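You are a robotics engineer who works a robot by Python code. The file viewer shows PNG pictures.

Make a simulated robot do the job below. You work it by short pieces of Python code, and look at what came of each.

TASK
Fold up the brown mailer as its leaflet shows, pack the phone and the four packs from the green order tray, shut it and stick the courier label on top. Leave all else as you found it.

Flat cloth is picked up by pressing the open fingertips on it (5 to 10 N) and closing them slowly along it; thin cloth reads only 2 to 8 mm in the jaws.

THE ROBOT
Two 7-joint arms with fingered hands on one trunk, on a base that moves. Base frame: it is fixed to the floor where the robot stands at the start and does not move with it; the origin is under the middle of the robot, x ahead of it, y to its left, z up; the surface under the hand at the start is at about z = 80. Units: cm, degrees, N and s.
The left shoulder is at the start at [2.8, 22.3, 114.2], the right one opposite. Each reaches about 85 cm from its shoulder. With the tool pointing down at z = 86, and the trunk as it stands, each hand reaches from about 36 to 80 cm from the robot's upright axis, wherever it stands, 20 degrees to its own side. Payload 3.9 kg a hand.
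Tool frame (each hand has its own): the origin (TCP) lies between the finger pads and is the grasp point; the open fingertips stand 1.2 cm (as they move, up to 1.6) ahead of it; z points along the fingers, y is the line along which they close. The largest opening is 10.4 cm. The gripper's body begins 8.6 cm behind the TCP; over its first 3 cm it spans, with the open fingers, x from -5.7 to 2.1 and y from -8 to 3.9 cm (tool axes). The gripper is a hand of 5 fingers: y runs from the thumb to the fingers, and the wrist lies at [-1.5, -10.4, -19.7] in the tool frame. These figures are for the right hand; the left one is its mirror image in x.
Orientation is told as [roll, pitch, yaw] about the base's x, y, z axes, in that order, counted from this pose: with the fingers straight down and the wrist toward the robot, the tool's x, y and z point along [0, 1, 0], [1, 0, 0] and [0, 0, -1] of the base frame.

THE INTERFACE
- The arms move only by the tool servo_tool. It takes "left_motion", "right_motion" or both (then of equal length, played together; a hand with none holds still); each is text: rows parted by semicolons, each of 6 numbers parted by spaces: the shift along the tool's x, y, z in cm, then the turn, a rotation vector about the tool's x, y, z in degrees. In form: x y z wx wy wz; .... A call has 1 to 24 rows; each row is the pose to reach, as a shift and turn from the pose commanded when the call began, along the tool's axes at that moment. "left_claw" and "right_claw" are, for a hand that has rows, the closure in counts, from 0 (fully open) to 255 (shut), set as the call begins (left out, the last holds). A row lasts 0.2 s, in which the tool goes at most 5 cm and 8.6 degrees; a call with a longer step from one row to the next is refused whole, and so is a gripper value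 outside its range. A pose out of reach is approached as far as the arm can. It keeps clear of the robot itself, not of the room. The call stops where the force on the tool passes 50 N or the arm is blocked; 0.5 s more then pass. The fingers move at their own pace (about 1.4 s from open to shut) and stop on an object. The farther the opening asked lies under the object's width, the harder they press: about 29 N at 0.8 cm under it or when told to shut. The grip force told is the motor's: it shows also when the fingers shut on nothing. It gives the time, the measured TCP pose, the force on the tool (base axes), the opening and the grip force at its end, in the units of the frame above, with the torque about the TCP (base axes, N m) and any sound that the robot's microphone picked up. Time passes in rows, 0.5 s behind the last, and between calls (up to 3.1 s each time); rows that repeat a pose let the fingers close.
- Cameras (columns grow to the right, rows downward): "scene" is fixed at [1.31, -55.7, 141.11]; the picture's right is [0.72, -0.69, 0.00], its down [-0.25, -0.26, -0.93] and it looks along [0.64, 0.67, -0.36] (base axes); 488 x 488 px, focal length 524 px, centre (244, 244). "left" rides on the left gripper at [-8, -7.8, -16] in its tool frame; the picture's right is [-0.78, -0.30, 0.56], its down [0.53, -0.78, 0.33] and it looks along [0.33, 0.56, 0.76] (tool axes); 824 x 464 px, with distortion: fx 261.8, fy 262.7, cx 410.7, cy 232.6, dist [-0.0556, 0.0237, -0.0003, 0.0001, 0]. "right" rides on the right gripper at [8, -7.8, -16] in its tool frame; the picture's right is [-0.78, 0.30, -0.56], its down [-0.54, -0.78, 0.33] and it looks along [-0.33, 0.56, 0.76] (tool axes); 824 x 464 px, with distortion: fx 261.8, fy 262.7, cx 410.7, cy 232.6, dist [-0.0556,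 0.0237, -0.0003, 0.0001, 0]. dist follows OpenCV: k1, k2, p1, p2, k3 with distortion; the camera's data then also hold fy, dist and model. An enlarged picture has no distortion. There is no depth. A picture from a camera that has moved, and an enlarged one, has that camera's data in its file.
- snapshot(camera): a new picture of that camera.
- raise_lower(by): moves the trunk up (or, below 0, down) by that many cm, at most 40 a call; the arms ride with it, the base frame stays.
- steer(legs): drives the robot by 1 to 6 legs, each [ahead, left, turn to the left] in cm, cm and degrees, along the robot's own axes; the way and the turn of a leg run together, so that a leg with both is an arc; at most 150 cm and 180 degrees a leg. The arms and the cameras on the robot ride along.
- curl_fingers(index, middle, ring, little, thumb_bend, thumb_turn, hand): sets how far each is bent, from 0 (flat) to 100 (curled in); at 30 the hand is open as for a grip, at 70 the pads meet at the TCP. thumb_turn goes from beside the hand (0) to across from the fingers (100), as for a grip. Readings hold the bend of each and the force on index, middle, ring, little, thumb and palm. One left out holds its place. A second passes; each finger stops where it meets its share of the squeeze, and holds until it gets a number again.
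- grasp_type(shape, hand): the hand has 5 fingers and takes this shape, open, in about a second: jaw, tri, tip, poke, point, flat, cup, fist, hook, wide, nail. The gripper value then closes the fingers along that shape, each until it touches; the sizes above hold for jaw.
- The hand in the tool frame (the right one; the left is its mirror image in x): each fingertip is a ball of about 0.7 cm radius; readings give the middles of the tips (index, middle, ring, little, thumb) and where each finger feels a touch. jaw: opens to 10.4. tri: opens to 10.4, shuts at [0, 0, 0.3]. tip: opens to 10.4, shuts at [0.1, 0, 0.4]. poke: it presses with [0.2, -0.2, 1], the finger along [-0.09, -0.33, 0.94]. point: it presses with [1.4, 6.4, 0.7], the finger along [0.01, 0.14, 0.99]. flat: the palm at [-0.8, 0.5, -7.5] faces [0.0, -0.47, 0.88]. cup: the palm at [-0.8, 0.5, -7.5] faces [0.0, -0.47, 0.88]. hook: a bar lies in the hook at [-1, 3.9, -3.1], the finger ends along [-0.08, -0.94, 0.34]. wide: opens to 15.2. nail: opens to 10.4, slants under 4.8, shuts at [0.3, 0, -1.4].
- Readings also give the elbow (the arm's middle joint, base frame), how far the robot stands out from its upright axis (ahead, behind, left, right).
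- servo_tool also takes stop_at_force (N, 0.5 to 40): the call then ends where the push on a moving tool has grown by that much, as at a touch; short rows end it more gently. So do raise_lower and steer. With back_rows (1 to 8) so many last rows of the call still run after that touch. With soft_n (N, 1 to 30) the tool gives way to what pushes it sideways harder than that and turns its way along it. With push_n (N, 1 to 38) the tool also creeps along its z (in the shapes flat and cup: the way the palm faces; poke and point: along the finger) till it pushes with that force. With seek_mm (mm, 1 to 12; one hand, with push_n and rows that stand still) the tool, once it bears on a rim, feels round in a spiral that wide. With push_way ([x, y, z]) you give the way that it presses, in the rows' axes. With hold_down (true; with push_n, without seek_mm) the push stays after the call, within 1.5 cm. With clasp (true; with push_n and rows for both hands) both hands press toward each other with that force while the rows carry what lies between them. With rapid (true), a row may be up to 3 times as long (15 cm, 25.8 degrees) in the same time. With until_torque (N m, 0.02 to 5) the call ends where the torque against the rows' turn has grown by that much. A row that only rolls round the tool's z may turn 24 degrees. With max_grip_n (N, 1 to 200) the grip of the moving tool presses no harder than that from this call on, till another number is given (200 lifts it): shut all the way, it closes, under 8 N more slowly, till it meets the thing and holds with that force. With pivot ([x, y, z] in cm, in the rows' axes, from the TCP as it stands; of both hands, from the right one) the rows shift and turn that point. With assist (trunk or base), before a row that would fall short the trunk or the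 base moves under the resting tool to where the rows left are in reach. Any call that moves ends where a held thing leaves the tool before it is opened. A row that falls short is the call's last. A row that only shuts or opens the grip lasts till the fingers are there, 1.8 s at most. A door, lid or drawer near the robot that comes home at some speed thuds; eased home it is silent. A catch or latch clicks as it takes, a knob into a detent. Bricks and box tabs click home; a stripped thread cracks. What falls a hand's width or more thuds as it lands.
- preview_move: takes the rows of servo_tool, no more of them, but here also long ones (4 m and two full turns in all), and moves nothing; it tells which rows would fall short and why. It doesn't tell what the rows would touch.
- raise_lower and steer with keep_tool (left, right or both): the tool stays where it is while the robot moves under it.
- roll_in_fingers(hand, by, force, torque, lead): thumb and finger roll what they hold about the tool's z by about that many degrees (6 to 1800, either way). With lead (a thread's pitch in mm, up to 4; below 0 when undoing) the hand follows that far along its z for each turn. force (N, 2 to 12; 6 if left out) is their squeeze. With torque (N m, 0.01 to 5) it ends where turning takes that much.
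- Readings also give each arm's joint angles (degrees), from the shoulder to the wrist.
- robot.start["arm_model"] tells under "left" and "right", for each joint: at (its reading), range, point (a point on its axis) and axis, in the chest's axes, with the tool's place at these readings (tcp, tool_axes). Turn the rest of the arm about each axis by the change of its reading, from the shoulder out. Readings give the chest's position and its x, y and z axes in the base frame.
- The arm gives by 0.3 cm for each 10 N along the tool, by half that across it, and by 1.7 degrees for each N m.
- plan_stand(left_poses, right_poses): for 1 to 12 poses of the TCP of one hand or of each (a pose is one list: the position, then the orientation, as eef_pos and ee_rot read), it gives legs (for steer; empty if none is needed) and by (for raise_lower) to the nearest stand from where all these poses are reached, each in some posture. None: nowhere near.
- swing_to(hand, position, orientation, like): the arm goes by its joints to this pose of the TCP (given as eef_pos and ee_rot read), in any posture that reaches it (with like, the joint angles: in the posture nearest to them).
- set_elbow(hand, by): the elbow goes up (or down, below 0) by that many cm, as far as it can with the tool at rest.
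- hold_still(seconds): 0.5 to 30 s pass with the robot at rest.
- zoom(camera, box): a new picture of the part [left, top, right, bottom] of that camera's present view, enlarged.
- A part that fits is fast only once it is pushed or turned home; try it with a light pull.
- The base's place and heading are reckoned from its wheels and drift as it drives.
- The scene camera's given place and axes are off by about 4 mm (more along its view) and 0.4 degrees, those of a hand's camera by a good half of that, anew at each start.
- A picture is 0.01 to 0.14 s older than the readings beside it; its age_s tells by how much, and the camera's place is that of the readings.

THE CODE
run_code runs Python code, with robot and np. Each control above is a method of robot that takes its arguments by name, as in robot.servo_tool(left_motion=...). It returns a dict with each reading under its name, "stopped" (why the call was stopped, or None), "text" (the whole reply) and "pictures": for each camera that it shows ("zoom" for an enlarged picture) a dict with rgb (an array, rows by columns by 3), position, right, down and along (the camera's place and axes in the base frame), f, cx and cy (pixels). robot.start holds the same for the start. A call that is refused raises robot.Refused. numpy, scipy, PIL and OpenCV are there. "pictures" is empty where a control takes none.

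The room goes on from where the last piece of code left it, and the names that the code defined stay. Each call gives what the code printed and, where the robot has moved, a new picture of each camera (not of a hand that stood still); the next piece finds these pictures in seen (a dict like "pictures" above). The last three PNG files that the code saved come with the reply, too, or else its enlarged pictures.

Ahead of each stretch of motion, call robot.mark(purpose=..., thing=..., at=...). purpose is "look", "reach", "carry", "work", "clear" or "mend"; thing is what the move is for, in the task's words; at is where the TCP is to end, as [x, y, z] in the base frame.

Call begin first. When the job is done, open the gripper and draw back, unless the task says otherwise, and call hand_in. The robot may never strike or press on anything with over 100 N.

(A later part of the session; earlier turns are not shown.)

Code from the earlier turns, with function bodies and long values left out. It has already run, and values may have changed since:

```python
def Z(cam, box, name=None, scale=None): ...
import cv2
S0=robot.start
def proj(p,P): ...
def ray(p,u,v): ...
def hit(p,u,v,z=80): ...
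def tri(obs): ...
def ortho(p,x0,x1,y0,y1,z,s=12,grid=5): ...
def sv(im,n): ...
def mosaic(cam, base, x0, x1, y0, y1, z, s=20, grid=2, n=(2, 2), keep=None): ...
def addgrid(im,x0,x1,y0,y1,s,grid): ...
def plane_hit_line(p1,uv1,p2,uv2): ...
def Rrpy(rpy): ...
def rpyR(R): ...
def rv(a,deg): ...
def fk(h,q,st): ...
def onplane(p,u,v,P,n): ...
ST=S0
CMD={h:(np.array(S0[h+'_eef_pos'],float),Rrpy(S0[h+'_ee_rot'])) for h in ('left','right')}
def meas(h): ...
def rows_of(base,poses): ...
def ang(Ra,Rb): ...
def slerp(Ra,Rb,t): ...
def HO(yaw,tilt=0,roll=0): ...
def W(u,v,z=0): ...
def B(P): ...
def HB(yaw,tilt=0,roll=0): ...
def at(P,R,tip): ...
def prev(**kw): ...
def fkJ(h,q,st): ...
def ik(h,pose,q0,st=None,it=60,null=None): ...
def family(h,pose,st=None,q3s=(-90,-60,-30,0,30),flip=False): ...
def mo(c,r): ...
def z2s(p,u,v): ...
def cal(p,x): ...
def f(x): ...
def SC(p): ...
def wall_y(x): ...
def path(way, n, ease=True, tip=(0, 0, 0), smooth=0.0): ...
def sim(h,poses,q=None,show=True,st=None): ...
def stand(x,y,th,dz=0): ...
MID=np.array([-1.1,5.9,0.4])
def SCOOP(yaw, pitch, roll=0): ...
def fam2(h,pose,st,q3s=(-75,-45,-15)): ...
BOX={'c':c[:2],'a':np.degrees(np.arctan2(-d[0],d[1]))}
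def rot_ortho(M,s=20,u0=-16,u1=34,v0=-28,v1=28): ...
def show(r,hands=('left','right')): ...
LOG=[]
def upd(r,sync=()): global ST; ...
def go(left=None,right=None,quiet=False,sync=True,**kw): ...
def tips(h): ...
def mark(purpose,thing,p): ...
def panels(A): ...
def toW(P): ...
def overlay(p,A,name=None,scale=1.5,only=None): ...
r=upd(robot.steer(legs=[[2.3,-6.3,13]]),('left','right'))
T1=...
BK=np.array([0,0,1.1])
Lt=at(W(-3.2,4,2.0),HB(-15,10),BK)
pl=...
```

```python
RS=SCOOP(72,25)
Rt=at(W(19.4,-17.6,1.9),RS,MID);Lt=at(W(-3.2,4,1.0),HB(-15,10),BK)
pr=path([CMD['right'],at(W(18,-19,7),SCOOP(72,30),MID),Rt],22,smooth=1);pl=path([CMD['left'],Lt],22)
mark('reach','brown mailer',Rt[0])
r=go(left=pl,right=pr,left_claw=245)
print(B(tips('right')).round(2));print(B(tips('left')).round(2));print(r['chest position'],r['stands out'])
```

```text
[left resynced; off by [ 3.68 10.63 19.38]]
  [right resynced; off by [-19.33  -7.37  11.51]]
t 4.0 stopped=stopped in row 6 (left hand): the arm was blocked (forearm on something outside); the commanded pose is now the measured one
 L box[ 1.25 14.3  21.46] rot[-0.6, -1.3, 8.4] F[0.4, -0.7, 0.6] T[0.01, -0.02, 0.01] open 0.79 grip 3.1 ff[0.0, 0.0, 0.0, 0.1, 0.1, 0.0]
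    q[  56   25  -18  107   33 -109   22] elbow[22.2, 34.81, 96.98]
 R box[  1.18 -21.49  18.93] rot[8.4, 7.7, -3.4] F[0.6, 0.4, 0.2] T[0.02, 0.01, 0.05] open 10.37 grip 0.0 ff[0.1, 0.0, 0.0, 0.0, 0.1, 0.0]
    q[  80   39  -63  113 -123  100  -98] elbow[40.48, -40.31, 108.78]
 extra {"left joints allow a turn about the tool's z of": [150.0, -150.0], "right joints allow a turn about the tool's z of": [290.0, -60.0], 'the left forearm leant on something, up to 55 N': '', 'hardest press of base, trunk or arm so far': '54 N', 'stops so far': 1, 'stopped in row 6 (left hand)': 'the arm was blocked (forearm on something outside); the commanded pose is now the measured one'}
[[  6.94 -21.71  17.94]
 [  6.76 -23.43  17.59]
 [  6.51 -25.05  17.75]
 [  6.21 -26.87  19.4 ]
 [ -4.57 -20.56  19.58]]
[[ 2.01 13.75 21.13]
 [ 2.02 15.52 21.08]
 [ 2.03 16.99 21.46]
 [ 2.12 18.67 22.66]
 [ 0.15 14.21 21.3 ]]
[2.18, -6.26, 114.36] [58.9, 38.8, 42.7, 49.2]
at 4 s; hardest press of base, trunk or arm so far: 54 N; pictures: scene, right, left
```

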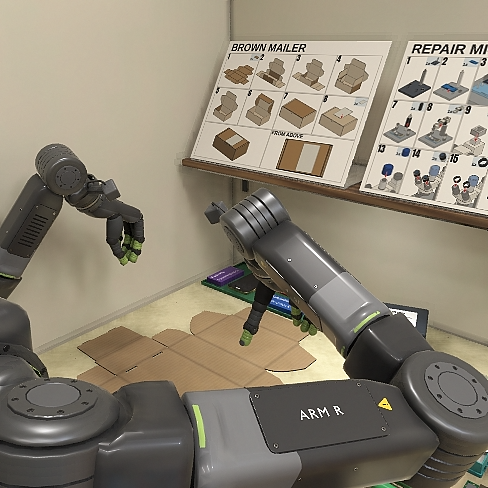

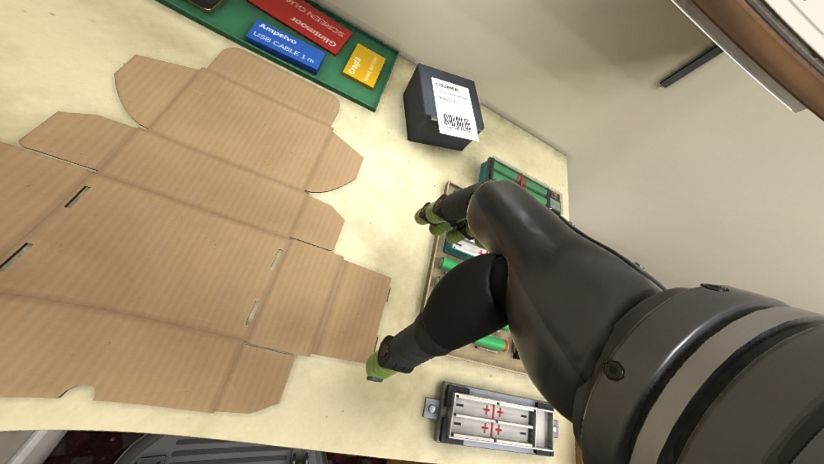

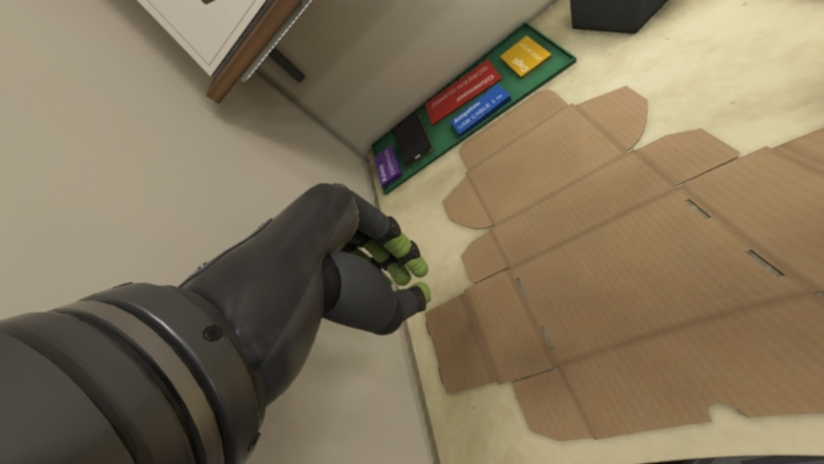

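```python
mark('mend','brown mailer',meas('left')[0]+[2,-3.5,0])
r=upd(robot.steer(legs=[[1.3,-3.8,0]]),('left','right'));show(r);print(r['robot x, y, heading'],r['stands out'],r['chest position'])
mid=at(W(1,10,15),HB(-8,20),BK)
pl=path([CMD['left'],mid,Lt],18,smooth=1);pr=path([CMD['right'],at(W(18,-19,7),SCOOP(72,30),MID),Rt],18,smooth=1)
sim('left',pl);sim('right',pr);print(prev(left=pl,right=pr))
```

```text
t 5.5 stopped=None
 L box[ 2.98 10.57 21.55] rot[-0.6, -1.4, 8.4] F[0.5, 0.2, -0.2] T[-0.09, -0.03, 0.01] open 0.35 grip 0.1 ff[0.0, 0.0, 0.0, 0.0, 0.0, 0.0]
    q[  56   25  -18  107   33 -109   22] elbow[24.46, 31.45, 97.54]
 R box[  2.77 -25.17  18.9 ] rot[8.5, 7.5, -3.6] F[-1.0, 0.8, 0.0] T[-0.01, -0.01, 0.0] open 10.37 grip 0.1 ff[0.0, 0.0, 0.0, 0.0, 0.1, 0.1]
    q[  80   39  -62  113 -123  100  -98] elbow[42.48, -43.67, 108.73]
 extra {'hardest press of base, trunk or arm so far': '54 N', 'stops so far': 1}
[5.35, -9.51, 12.9] [58.9, 38.9, 42.7, 49.1] [4.38, -9.82, 114.54]
  l 0 [  54.   25.  -17.  109.   33. -108.   22.] err 0.0 elbow [24. 31. 97.] wrist [ 41.  24. 120.] wall 10.6
  l 3 [  46.   27.  -15.  115.   33. -100.   20.] err 0.0 elbow [21. 32. 94.] wrist [ 39.  24. 117.] wall 9.8
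  l 6 [ 35.  30. -11. 121.  33. -88.  16.] err 0.0 elbow [16. 32. 91.] wrist [ 35.  25. 113.] wall 9.2
  l 9 [ 26.  30. -11. 124.  32. -80.  13.] err 0.0 elbow [12. 31. 89.] wrist [ 34.  24. 108.] wall 9.5
  l 12 [ 22.  29. -14. 123.  30. -77.  12.] err 0.0 elbow [10. 30. 87.] wrist [ 34.  22. 105.] wall 10.4
  l 15 [ 18.  28. -17. 121.  28. -74.  11.] err 0.0 elbow [ 9. 29. 87.] wrist [ 34.  21. 101.] wall 11.2
  l 17 [ 17.  28. -19. 120.  27. -73.  10.] err 0.0 elbow [ 8. 29. 86.] wrist [ 34.  20. 100.] wall 11.6
  r 0 [  79.   38.  -62.  111. -123.  100.  -96.] err 0.0 elbow [ 43. -43. 108.] wrist [ 49. -16. 119.] 
  r 3 [  77.   35.  -60.  102. -122.  100.  -86.] err 0.0 elbow [ 43. -41. 107.] wrist [ 53. -15. 119.] 
  r 6 [  75.   30.  -57.   90. -120.   99.  -73.] err 0.0 elbow [ 44. -39. 106.] wrist [ 57. -14. 117.] 
  r 9 [  74.   24.  -53.   77. -119.   97.  -60.] err 0.0 elbow [ 44. -36. 105.] wrist [ 62. -14. 115.] 
  r 12 [  72.   19.  -49.   65. -118.   93.  -47.] err 0.0 elbow [ 44. -33. 104.] wrist [ 66. -14. 113.] 
  r 15 [  71.   14.  -45.   54. -117.   86.  -38.] err 0.0 elbow [ 44. -30. 103.] wrist [ 68. -13. 110.] 
  r 17 [  68.   12.  -44.   48. -116.   79.  -43.] err 0.0 elbow [ 43. -30. 102.] wrist [ 69. -14. 105.] 
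every row is in reach
left fingertips at the last pose, as now bent (base frame): [[47.9, 15.8, 81.8], [48.2, 17.5, 81.8], [48.5, 19.1, 82.3], [48.7, 20.7, 83.5], [46.1, 16.7, 81.6]]
right fingertips at the last pose, as now bent (base frame): [[73.4, -3.4, 82.2], [71.8, -2.9, 82.1], [70.0, -2.9, 82.2], [68.2, -4.2, 83.2], [73.9, 1.5, 92.8]]
at 6 s; hardest press of base, trunk or arm so far: 54 N; pictures: scene, right, left
```

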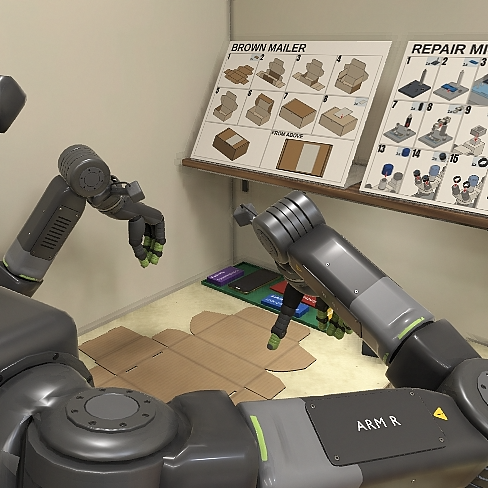

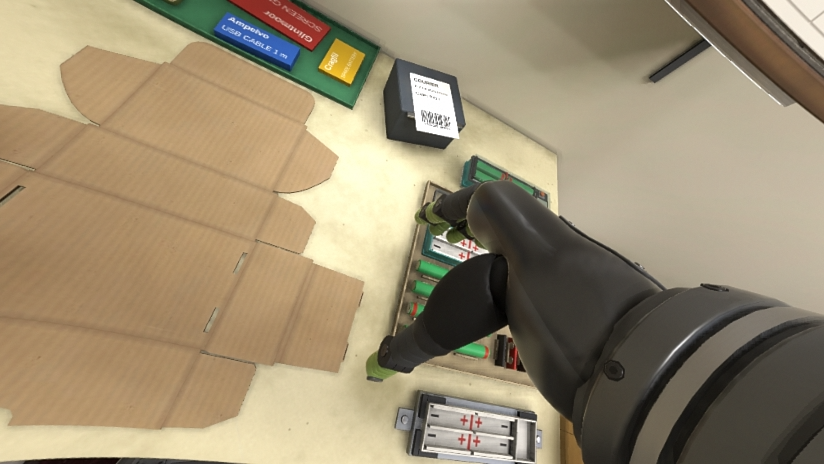

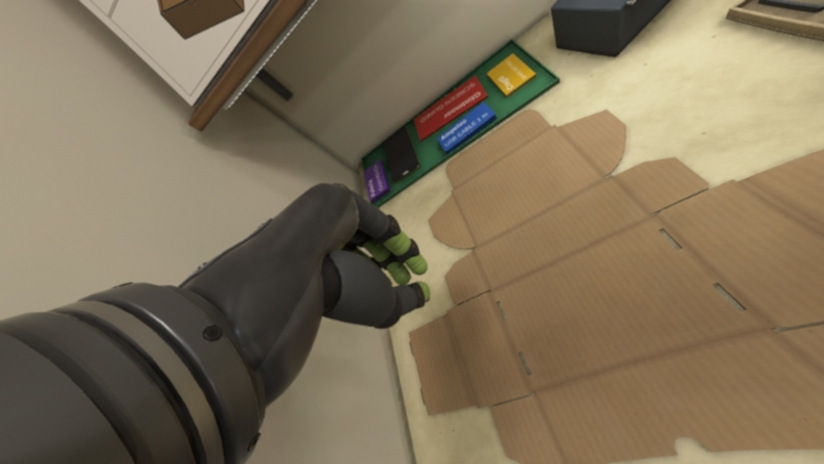

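```python
mid=at(W(2,5,14),HB(-5,12),BK)
pl=path([CMD['left'],mid,Lt],18,smooth=1);pr=path([CMD['right'],at(W(18,-19,7),SCOOP(72,30),MID),Rt],18,smooth=1)
o=sim('left',pl[:7]);o=sim('right',pr[:7])
mark('reach','brown mailer',Rt[0])
r=go(left=pl[:7],right=pr[:7]);print(r['stands out'],r['chest position'])
```

```text
l 0 [  54.   25.  -18.  108.   32. -108.   22.] err 0.0 elbow [24. 31. 97.] wrist [ 41.  23. 120.] wall 10.9
  l 1 [  52.   25.  -18.  110.   32. -107.   23.] err 0.0 elbow [23. 31. 96.] wrist [ 41.  23. 119.] wall 11.0
  l 2 [  50.   25.  -18.  112.   31. -105.   22.] err 0.0 elbow [23. 31. 95.] wrist [ 41.  22. 118.] wall 11.1
  l 3 [  48.   25.  -19.  113.   30. -102.   22.] err 0.0 elbow [22. 31. 94.] wrist [ 40.  22. 117.] wall 11.2
  l 4 [  45.   25.  -19.  115.   29. -100.   22.] err 0.0 elbow [21. 30. 93.] wrist [ 39.  21. 116.] wall 11.3
  l 5 [ 42.  25. -19. 117.  28. -97.  22.] err 0.0 elbow [20. 30. 92.] wrist [ 39.  21. 114.] wall 11.3
  l 6 [ 39.  26. -20. 119.  27. -93.  21.] err 0.0 elbow [19. 30. 91.] wrist [ 38.  20. 112.] wall 11.3
  r 0 [  79.   38.  -62.  111. -123.  100.  -96.] err 0.0 elbow [ 43. -43. 108.] wrist [ 49. -16. 119.] 
  r 1 [  79.   37.  -62.  108. -122.  100.  -93.] err 0.0 elbow [ 43. -43. 108.] wrist [ 50. -15. 119.] 
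  r 2 [  78.   36.  -61.  105. -122.  100.  -90.] err 0.0 elbow [ 43. -42. 108.] wrist [ 51. -15. 119.] 
  r 3 [  77.   35.  -60.  102. -122.  100.  -86.] err 0.0 elbow [ 43. -41. 107.] wrist [ 53. -15. 119.] 
  r 4 [  77.   33.  -59.   98. -121.  100.  -82.] err 0.0 elbow [ 43. -41. 107.] wrist [ 54. -15. 118.] 
  r 5 [  76.   31.  -58.   94. -121.  100.  -78.] err 0.0 elbow [ 44. -40. 107.] wrist [ 56. -14. 118.] 
  r 6 [  75.   30.  -57.   90. -120.   99.  -73.] err 0.0 elbow [ 44. -39. 106.] wrist [ 57. -14. 117.] 
  [left off [-0.19 -0.09 -0.04] 0.4 deg]
  [right off [-0.12  0.17  0.29] 0.2 deg]
t 8.0 stopped=None
 L box[ 1.35  5.93 15.13] rot[-0.3, -11.2, 0.5] F[-0.4, 0.3, -0.8] T[-0.03, -0.01, -0.03] open 0.35 grip 0.0 ff[0.1, 0.0, 0.0, 0.0, 0.1, 0.1]
    q[ 41  28 -22 119  29 -92  24] elbow[18.18, 31.72, 92.07]
 R box[  9.39 -21.73  16.6 ] rot[18.8, 28.0, -34.8] F[-0.2, -0.9, 0.4] T[0.01, -0.02, 0.01] open 10.37 grip 0.0 ff[0.0, 0.0, 0.1, 0.1, 0.0, 0.0]
    q[  76   30  -58   90 -119   99  -73] elbow[43.63, -38.81, 106.71]
 extra {"left joints allow a turn about the tool's z of": [210.0, -40.0], "right joints allow a turn about the tool's z of": [90.0, -80.0], 'hardest press of base, trunk or arm so far': '54 N', 'stops so far': 1}
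[61.0, 38.9, 44.5, 45.1] [4.36, -9.77, 114.54]
at 8 s; hardest press of base, trunk or arm so far: 54 N; pictures: scene, right, left
```

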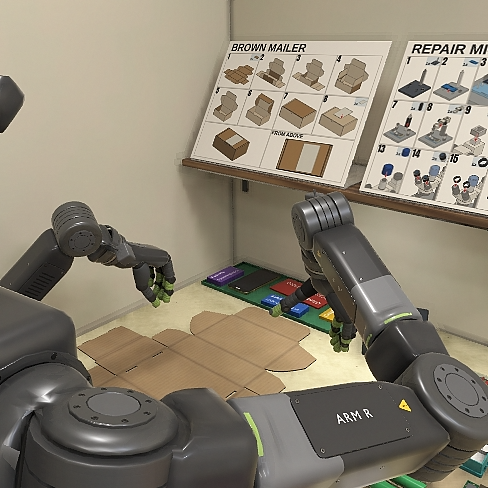

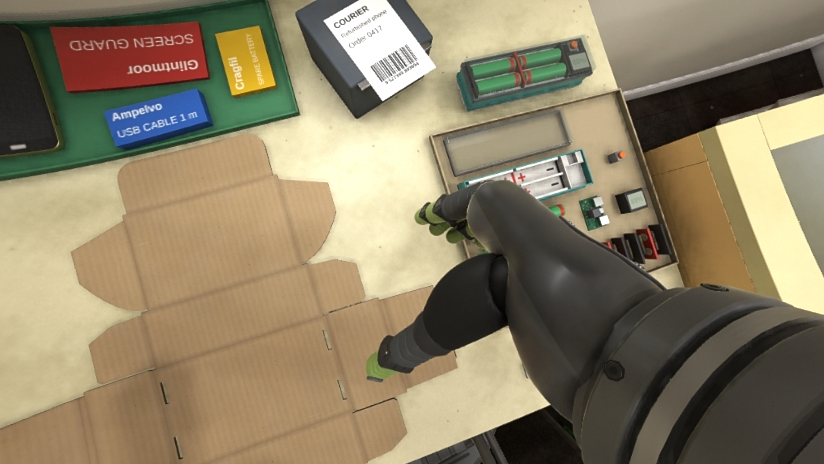

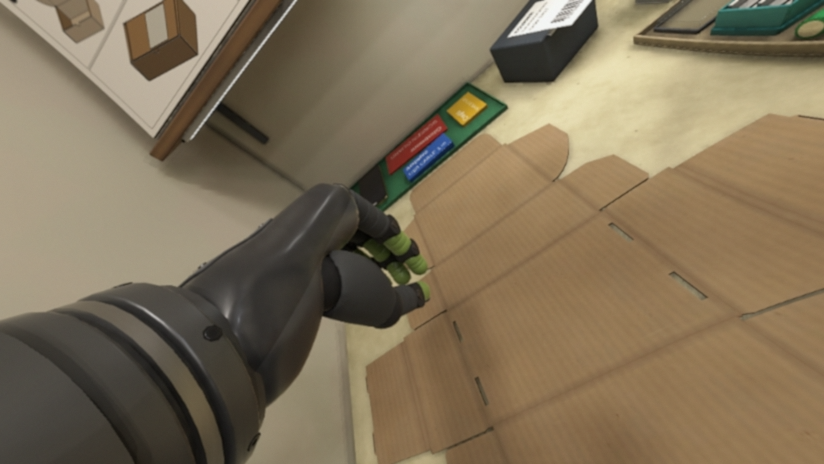

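```python
T2={'lab':Z('right',[285,0,455,125]),'tray':Z('right',[0,0,310,185]),'trayL':Z('left',[345,75,515,215])}
S2={k:dict(v) for k,v in seen.items()}
o=sim('left',pl[7:])
r=go(left=pl[7:],right=pr[7:]);print(r['stands out'],r['chest position'])
print(B(tips('right')).round(2));print(B(tips('left')).round(2))
p=robot.snapshot(camera='right')['pictures']['right'];overlay(p,{},'a.png')
Z('right',[370,170,490,270],'b.png',1.3)
```

```text
l 0 [ 38.  29. -23. 120.  28. -89.  24.] err 0.0 elbow [17. 31. 91.] wrist [ 37.  20. 111.] wall 9.9
  l 2 [ 34.  29. -23. 121.  28. -85.  22.] err 0.0 elbow [15. 31. 90.] wrist [ 37.  20. 108.] wall 9.8
  l 4 [ 29.  31. -24. 121.  28. -81.  21.] err 0.0 elbow [13. 32. 89.] wrist [ 36.  20. 106.] wall 9.4
  l 6 [ 25.  32. -24. 121.  28. -77.  19.] err 0.0 elbow [11. 32. 89.] wrist [ 35.  20. 103.] wall 9.1
  l 8 [ 22.  33. -24. 121.  28. -73.  18.] err 0.0 elbow [ 9. 32. 88.] wrist [ 34.  20. 101.] wall 8.9
  l 10 [ 19.  33. -25. 120.  28. -70.  16.] err 0.0 elbow [ 8. 32. 88.] wrist [ 34.  20. 100.] wall 8.7
  [left off [-0.11  0.08  0.05] 0.3 deg]
  [right off [-0.04 -0.07  0.07] 0.1 deg]
t 10.7 stopped=None
 L box[-3.49  4.14  2.13] rot[-0.1, -10.3, -9.6] F[0.5, 0.3, 0.5] T[-0.01, -0.03, 0.01] open 0.35 grip 0.1 ff[0.0, 0.0, 0.0, 0.0, 0.1, 0.0]
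    q[ 19  34 -24 121  28 -70  17] elbow[8.37, 32.05, 87.86]
 R box[ 21.06 -15.98   7.49] rot[0.2, 65.0, -102.5] F[-0.8, 0.6, 0.3] T[0.02, 0.01, -0.01] open 10.37 grip 0.0 ff[0.1, 0.0, 0.0, 0.0, 0.0, 0.1]
    q[  69   13  -45   49 -116   78  -43] elbow[43.34, -29.92, 101.91]
 extra {"left joints allow a turn about the tool's z of": [210.0, -90.0], "right joints allow a turn about the tool's z of": [20.0, -170.0], 'hardest press of base, trunk or arm so far': '54 N', 'stops so far': 1}
[70.6, 38.9, 47.3, 36.2] [4.23, -9.59, 114.4]
[[ 20.98 -18.24   2.09]
 [ 19.31 -17.68   1.95]
 [ 17.68 -17.52   2.13]
 [ 15.67 -18.55   3.15]
 [ 21.88 -13.51  12.74]]
[[-2.77  3.35  1.91]
 [-2.32  4.91  1.81]
 [-1.92  6.46  2.3 ]
 [-1.51  8.07  3.53]
 [-4.37  4.49  1.73]]
at 11 s; hardest press of base, trunk or arm so far: 54 N; pictures: scene, right, left, a.png, b.png
```

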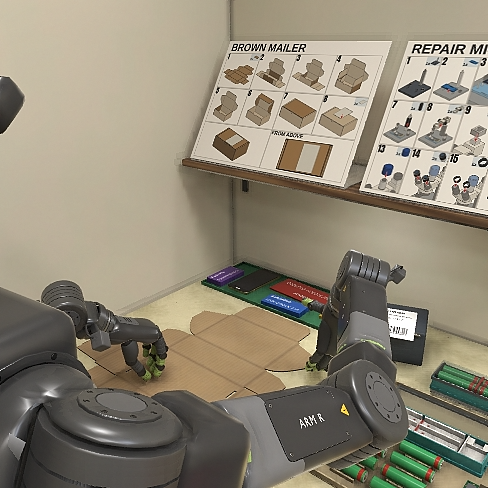

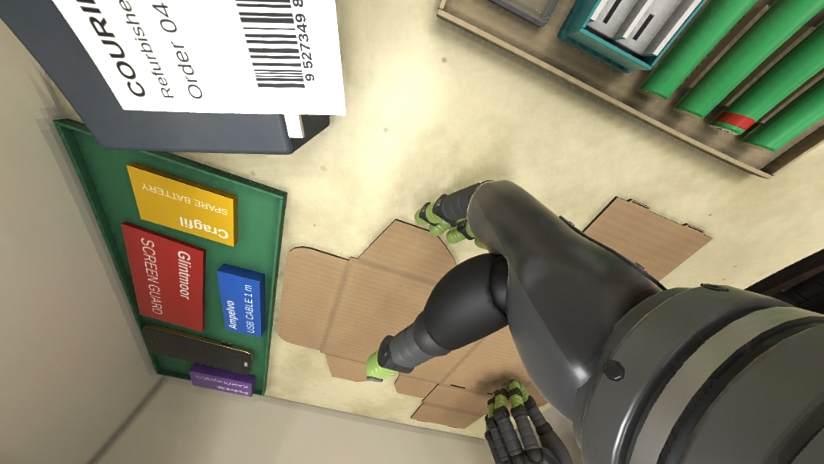

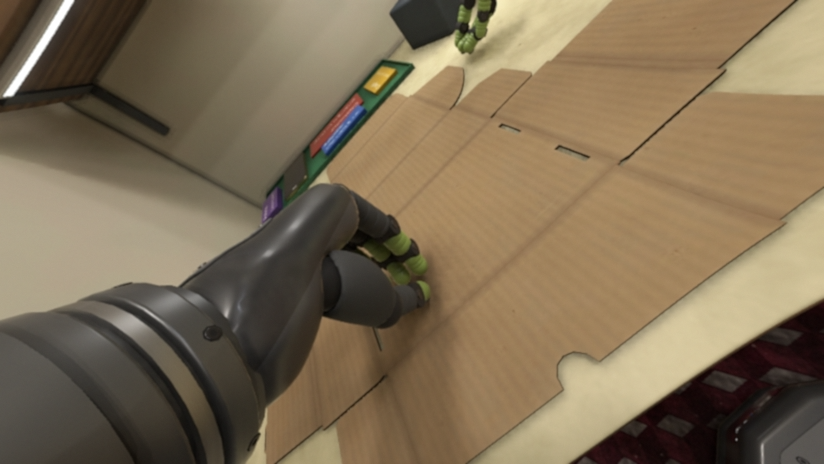

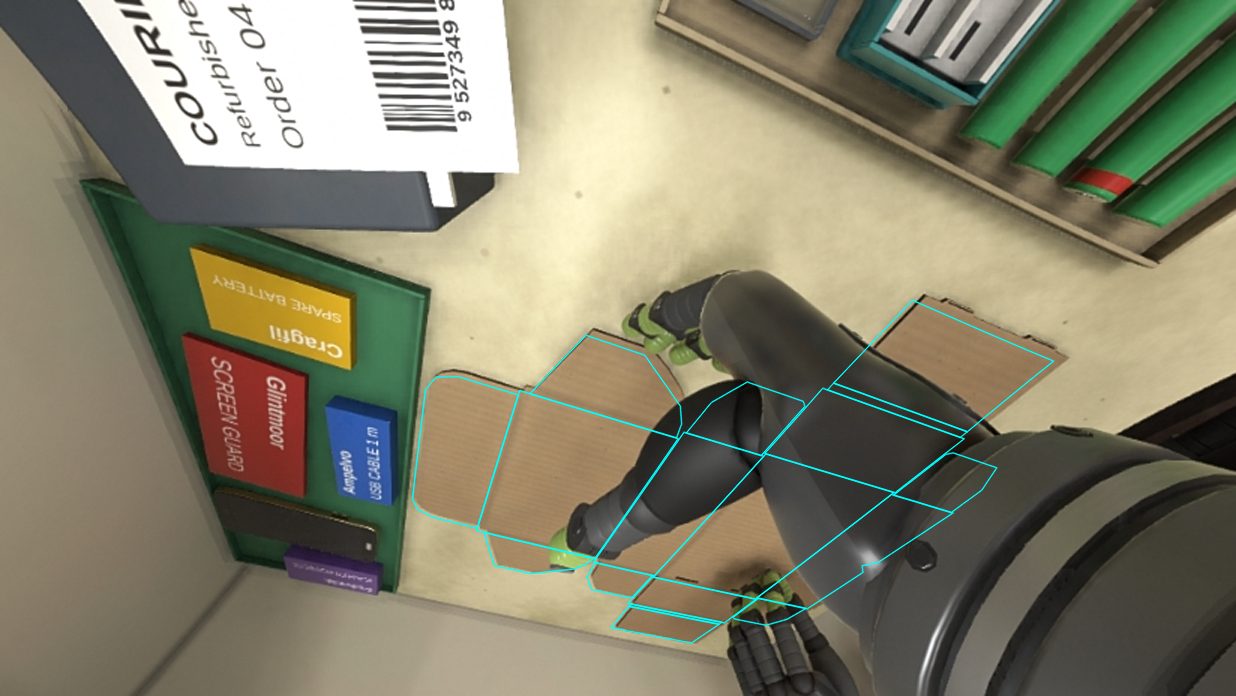

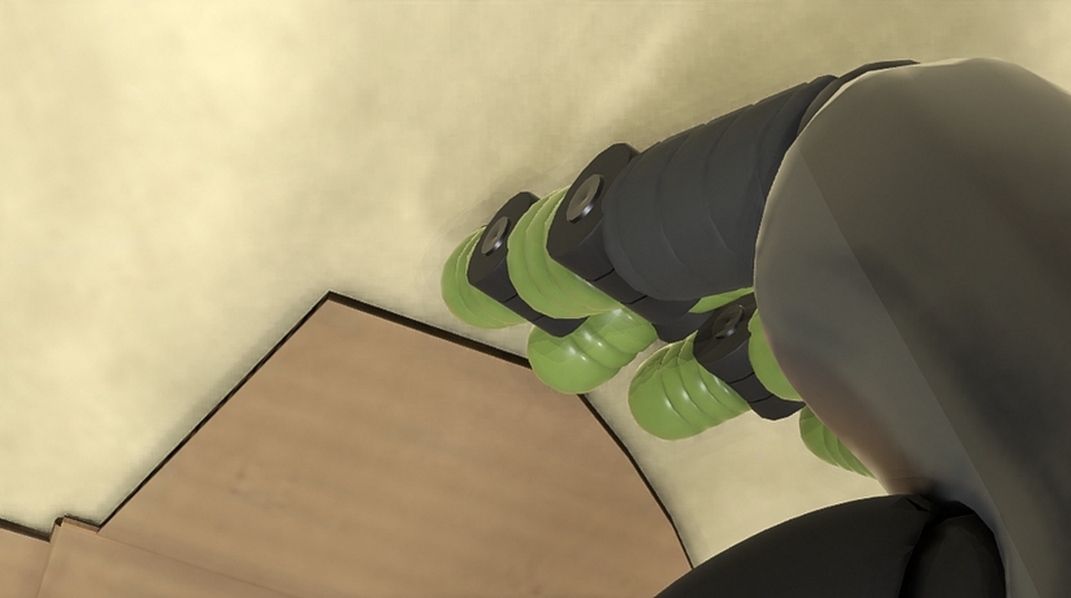

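```python
def tway(h,wdir): return [round(float(x),4) for x in CMD[h][1].T@(np.array(wdir,float)/np.linalg.norm(wdir))]
def shift(h,d): return (CMD[h][0]+np.array(d,float),CMD[h][1])
def dB(du,dv,dz): return W(du,dv,dz)-W(0,0,0)
mark('work','brown mailer',CMD['left'][0]-[0,0,.8])
r=go(left=[shift('left',[0,0,-.35]),shift('left',[0,0,-.6])]+[shift('left',[0,0,-.7])]*2,push_n=9,push_way=tway('left',[0,0,-1]),hold_down=True)
print(B(tips('left')).round(2))
mark('reach','brown mailer',CMD['right'][0]-[0,0,1.1])
r=go(right=[shift('right',dB(0.15*k/6,0.3*k/6,-.25*k)) for k in range(1,7)],stop_at_force=2.5);show(r,['left'])
print(B(tips('right')).round(2))
Z('left',[435,0,515,75],'a.png',1.3);Z('scene',[285,330,345,390],'b.png',1.5)
```

```text
[left resynced; off by [-0.09  0.13  0.27]]
t 12.1 stopped=None
 L box[-3.46  4.18  1.65] rot[0.0, -10.5, -9.7] F[-2.8, 1.3, 11.1] T[0.0, 0.17, 0.0] open 0.53 grip 0.0 ff[0.0, 0.1, 0.1, 0.0, 11.3, 0.1]
    q[ 19  34 -24 120  28 -69  16] elbow[8.0, 32.05, 87.79]
 extra {'left_still pressing with': 9, 'left_touch': [None, None, None, None, [-0.29, -1.19, 1.25]], "left joints allow a turn about the tool's z of": [210.0, -100.0], 'hardest press of base, trunk or arm so far': '54 N', 'stops so far': 1}
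[[-2.75  3.39  1.43]
 [-2.29  4.96  1.33]
 [-1.9   6.51  1.83]
 [-1.48  8.12  3.06]
 [-4.29  4.45  1.23]]
  [right off [-0.14  0.05  0.25] 0.2 deg]
t 13.8 stopped=None
 R box[ 21.12 -15.55   6.17] rot[0.3, 64.9, -102.5] F[0.0, -1.3, 2.5] T[-0.04, 0.0, 0.01] open 10.34 grip 0.0 ff[1.0, 0.7, 0.0, 0.0, 0.0, 0.0]
    q[  68   12  -45   47 -116   77  -44] elbow[42.86, -29.6, 101.47]
 extra {'left_still pressing with': 9, 'left_touch': [None, None, None, None, [-0.31, -1.35, 1.2]], 'right_touch': [[0.54, 6.5, 0.77], [-0.67, 6.63, 0.51], None, None, None], "right joints allow a turn about the tool's z of": [20.0, -170.0], 'hardest press of base, trunk or arm so far': '54 N', 'stops so far': 1}
t 13.8 stopped=None
 L box[-3.43  4.23  1.71] rot[0.0, -10.6, -9.7] F[-1.5, 2.2, 8.9] T[0.02, 0.16, 0.01] open 0.52 grip 0.0 ff[0.0, 0.1, 0.0, 0.0, 9.1, 0.1]
    q[ 19  34 -24 120  28 -69  16] elbow[8.0, 32.05, 87.79]
 extra {'left_still pressing with': 9, 'left_touch': [None, None, None, None, [-0.31, -1.35, 1.2]], 'right_touch': [[0.54, 6.5, 0.77], [-0.67, 6.63, 0.51], None, None, None], "right joints allow a turn about the tool's z of": [20.0, -170.0], 'hardest press of base, trunk or arm so far': '54 N', 'stops so far': 1}
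[[ 21.03 -17.82   0.78]
 [ 19.41 -17.12   0.77]
 [ 17.74 -17.1    0.82]
 [ 15.73 -18.13   1.84]
 [ 21.94 -13.07  11.42]]
at 14 s; hardest press of base, trunk or arm so far: 54 N; pictures: scene, right, left, a.png, b.png
```

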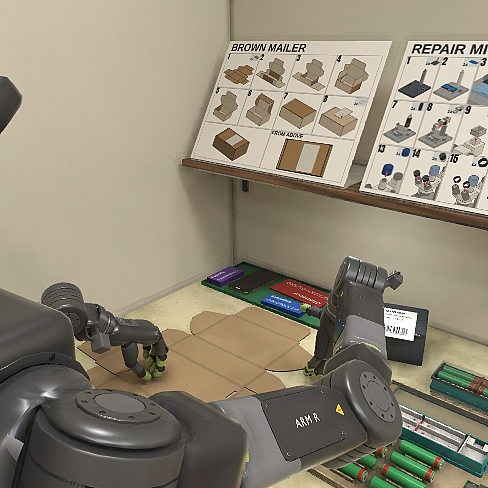

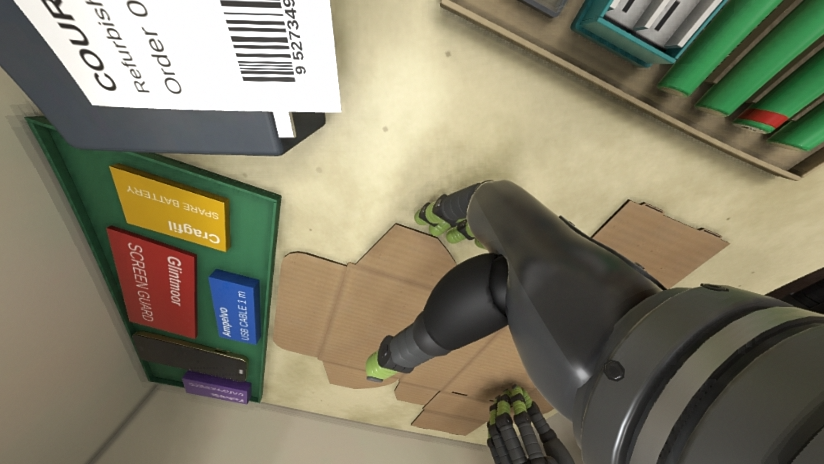

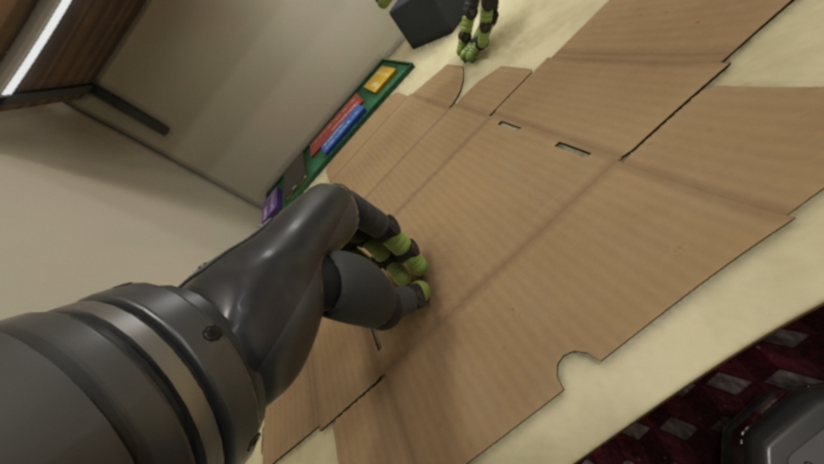

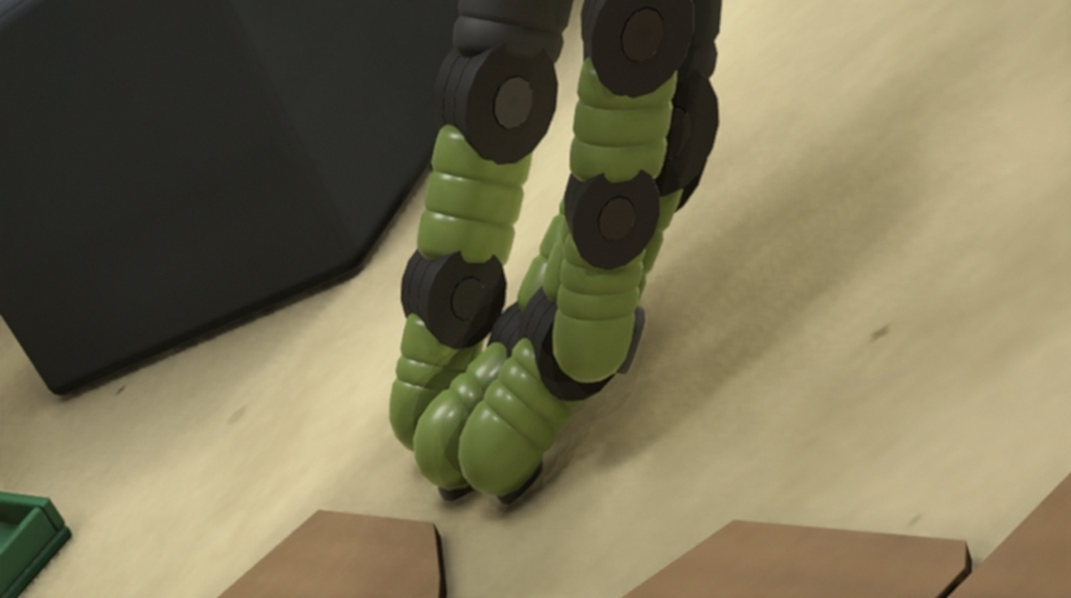

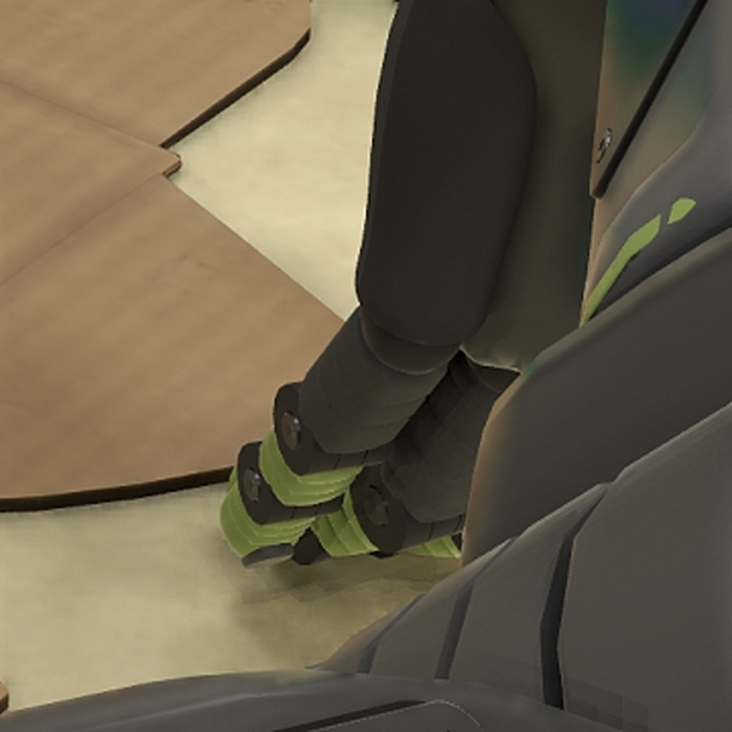

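```python
hd=np.array([np.cos(np.radians(72)),np.sin(np.radians(72))])
mark('work','brown mailer',CMD['right'][0]+dB(*(hd*2),0))
r=go(right=[shift('right',dB(*(hd*0.33*k),-0.03)) for k in range(1,7)],stop_at_force=5);show(r,['left'])
print(B(tips('right')).round(2))
Z('left',[435,10,515,85],'a.png',1.3);Z('scene',[275,325,335,385],'b.png',1.5);Z('right',[370,170,490,270],'c.png',1.3)
```

```text
[right resynced; off by [ 0.04 -0.33  0.31]]
t 15.9 stopped=stopped in row 6 (right hand): the force on the tool changed by as much as was asked; the commanded pose now lies on the row's line, as far along as the tool got
 R box[ 21.88 -14.07   6.2 ] rot[0.4, 64.3, -102.1] F[0.6, -2.9, 3.2] T[-0.24, 0.0, 0.04] open 10.31 grip 0.0 ff[0.0, 5.6, 0.0, 0.0, 0.0, 0.0]
    q[  71    9  -46   41 -116   76  -45] elbow[43.56, -27.44, 102.57]
 extra {'left_still pressing with': 9, 'left_touch': [None, None, None, None, [-0.37, -1.31, 1.22]], 'right_touch': [None, [-1.18, 6.41, 0.83], None, None, None], "right joints allow a turn about the tool's z of": [10.0, -160.0], 'hardest press of base, trunk or arm so far': '54 N', 'stops so far': 1, 'stopped in row 6 (right hand)': "the force on the tool changed by as much as was asked; the commanded pose now lies on the row's line, as far along as the tool got"}
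t 15.9 stopped=stopped in row 6 (right hand): the force on the tool changed by as much as was asked; the commanded pose now lies on the row's line, as far along as the tool got
 L box[-3.34  4.17  1.69] rot[0.1, -10.6, -9.7] F[1.2, 1.7, 7.4] T[0.02, 0.09, -0.03] open 0.60 grip 0.1 ff[0.1, 0.0, 0.1, 0.1, 7.9, 0.0]
    q[ 19  34 -24 120  28 -69  16] elbow[8.0, 32.05, 87.79]
 extra {'left_still pressing with': 9, 'left_touch': [None, None, None, None, [-0.37, -1.31, 1.22]], 'right_touch': [None, [-1.18, 6.41, 0.83], None, None, None], "right joints allow a turn about the tool's z of": [10.0, -160.0], 'hardest press of base, trunk or arm so far': '54 N', 'stops so far': 1, 'stopped in row 6 (right hand)': "the force on the tool changed by as much as was asked; the commanded pose now lies on the row's line, as far along as the tool got"}
[[ 21.8  -16.12   1.22]
 [ 20.31 -15.79   0.66]
 [ 18.49 -15.69   0.87]
 [ 16.49 -16.71   1.91]
 [ 22.7  -11.53  11.42]]
at 16 s; hardest press of base, trunk or arm so far: 54 N; pictures: scene, right, a.png, b.png, c.png
```

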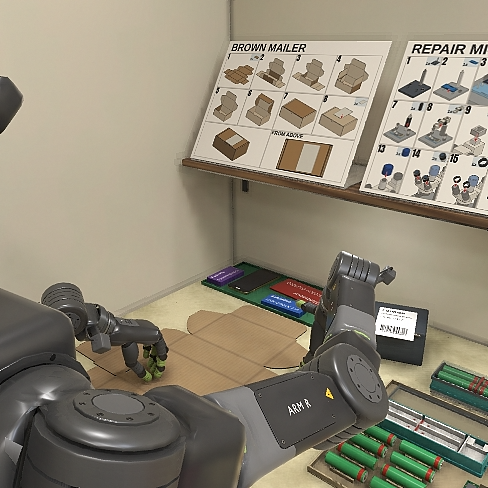

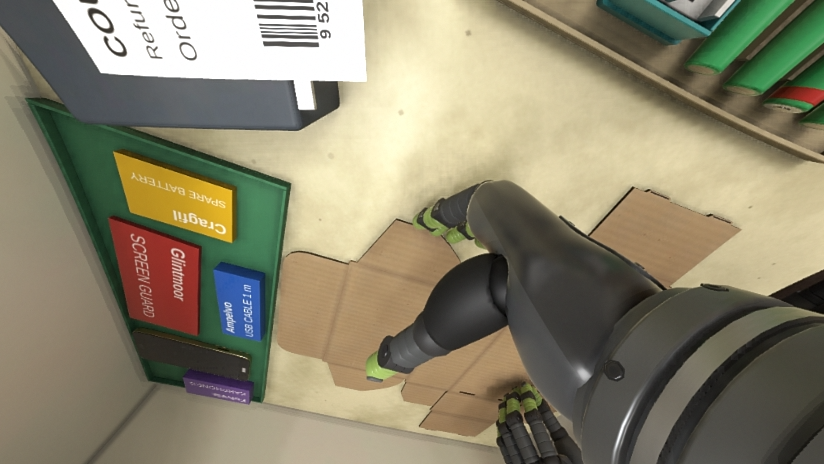

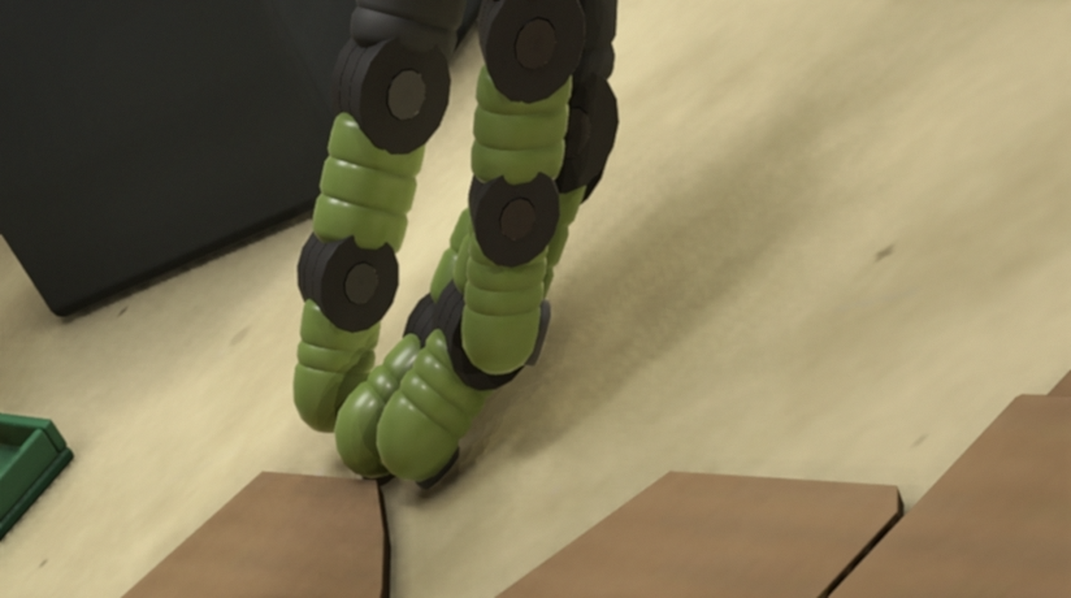

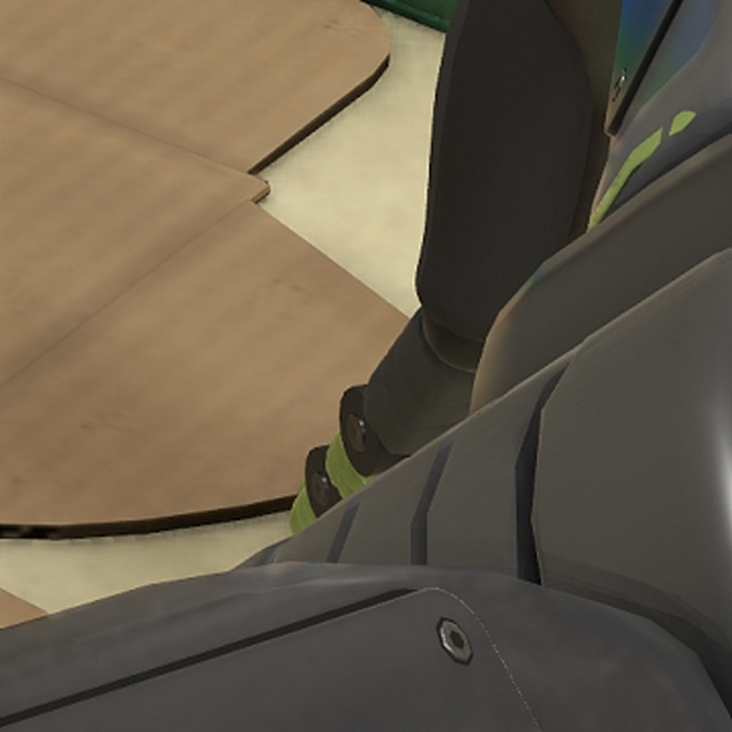

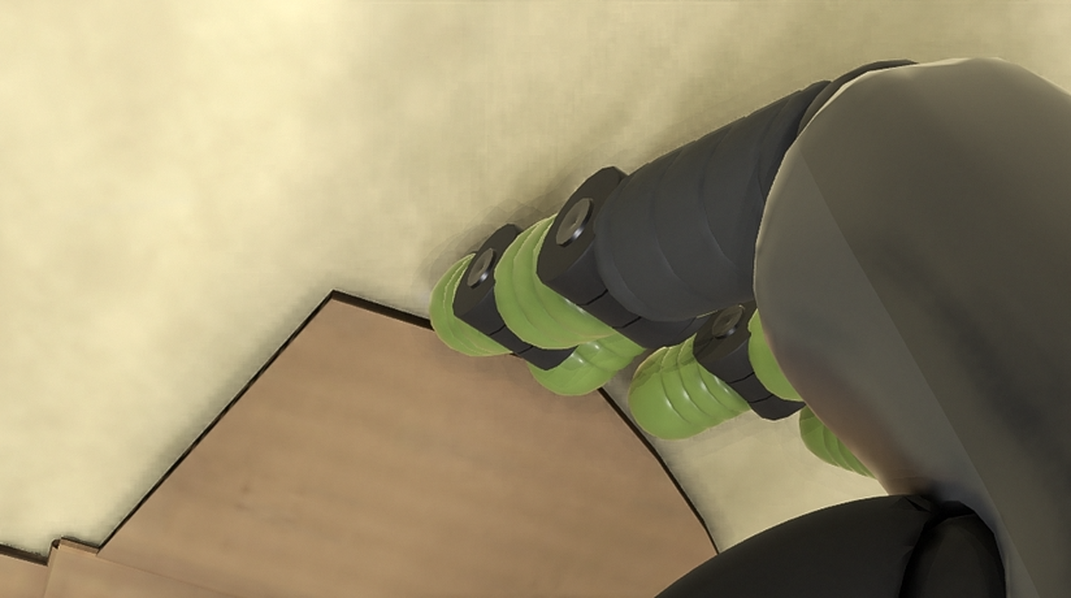

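```python
print(ST['left_fingertips'],ST['right_fingertips'],ST['right_bend'])
r=go(left=[CMD['left']]*3,push_n=20,push_way=tway('left',[0,0,-1]),hold_down=True)
CMD['right']=meas('right')
w0=CMD['right'];m0=tips('right')[1];tp=np.array(ST['right_fingertips'][1])
ps=[at(m0+dB(*(hd*a),z),SCOOP(72,p),tp) for a,z,p in [(0.15,0.05,24),(0.3,0.2,22),(0.4,0.4,19),(0.5,0.65,16),(0.6,0.9,13),(0.7,1.2,10)]]
r=go(right=ps);show(r,['left'])
print(B(tips('right')).round(2))
Z('left',[435,10,515,85],'a.png',1.3);Z('scene',[255,305,335,385],'b.png',1.5);Z('right',[370,170,490,270],'c.png',1.3)
```

```text
[[-0.58, 0.84, 0.38], [1.05, 0.86, 0.48], [2.65, 0.93, -0.01], [4.31, 1.14, -1.22], [-0.05, -0.85, 0.26]] [[0.54, 5.35, 0.38], [-0.98, 5.91, 0.49], [-2.75, 5.91, -0.01], [-4.34, 5.66, -1.89], [0.03, -5.86, 0.14]] [32.0, 30.0, 30.0, 30.0, 30.0, 97.0]
  [left resynced; off by [0.1  0.01 0.08]]
t 17.0 stopped=None
 L box[-3.36  4.18  1.73] rot[0.1, -10.9, -9.8] F[-2.1, 2.7, 20.5] T[-0.03, 0.22, -0.02] open 0.61 grip 0.1 ff[0.0, 0.0, 0.0, 0.0, 20.1, 0.0]
    q[ 19  34 -24 120  27 -69  16] elbow[7.84, 31.79, 87.66]
 extra {'left_mean force': [-2.31, 2.07, 17.27], 'left_still pressing with': 20, 'left_touch': [None, None, None, None, [-0.31, -1.17, 1.15]], 'right_mean force': [1.84, -1.86, 3.49], 'right_touch': [None, [-1.18, 6.4, 0.79], None, None, None], "left joints allow a turn about the tool's z of": [210.0, -100.0], 'hardest press of base, trunk or arm so far': '54 N', 'stops so far': 1}
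  [right off [ 0.16  0.04 -0.12] 0.3 deg]
t 19.5 stopped=None
 R box[ 21.55 -14.91   7.67] rot[-1.7, 80.0, -104.5] F[0.0, -0.1, 0.6] T[-0.01, 0.03, 0.02] open 10.31 grip 0.1 ff[0.0, 0.1, 0.0, 0.0, 0.0, 0.0]
    q[  62   15  -39   51 -108   68  -50] elbow[41.64, -31.3, 99.2]
 extra {'left_still pressing with': 20, 'left_touch': [None, None, None, None, [-0.27, -1.18, 1.16]], "right joints allow a turn about the tool's z of": [20.0, -150.0], 'hardest press of base, trunk or arm so far': '54 N', 'stops so far': 1}
t 19.5 stopped=None
 L box[-3.28  4.09  1.6 ] rot[0.1, -11.0, -9.8] F[0.7, 2.2, 20.2] T[-0.04, 0.18, 0.0] open 0.57 grip 0.0 ff[0.1, 0.1, 0.1, 0.0, 19.7, 0.0]
    q[ 19  33 -24 120  27 -69  16] elbow[7.84, 31.79, 87.66]
 extra {'left_still pressing with': 20, 'left_touch': [None, None, None, None, [-0.27, -1.18, 1.16]], "right joints allow a turn about the tool's z of": [20.0, -150.0], 'hardest press of base, trunk or arm so far': '54 N', 'stops so far': 1}
[[ 21.86 -15.6    2.33]
 [ 20.26 -15.13   1.79]
 [ 18.58 -15.03   1.87]
 [ 16.51 -16.26   2.45]
 [ 21.96 -13.83  13.42]]
at 20 s; hardest press of base, trunk or arm so far: 54 N; pictures: scene, right, a.png, b.png, c.png
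```

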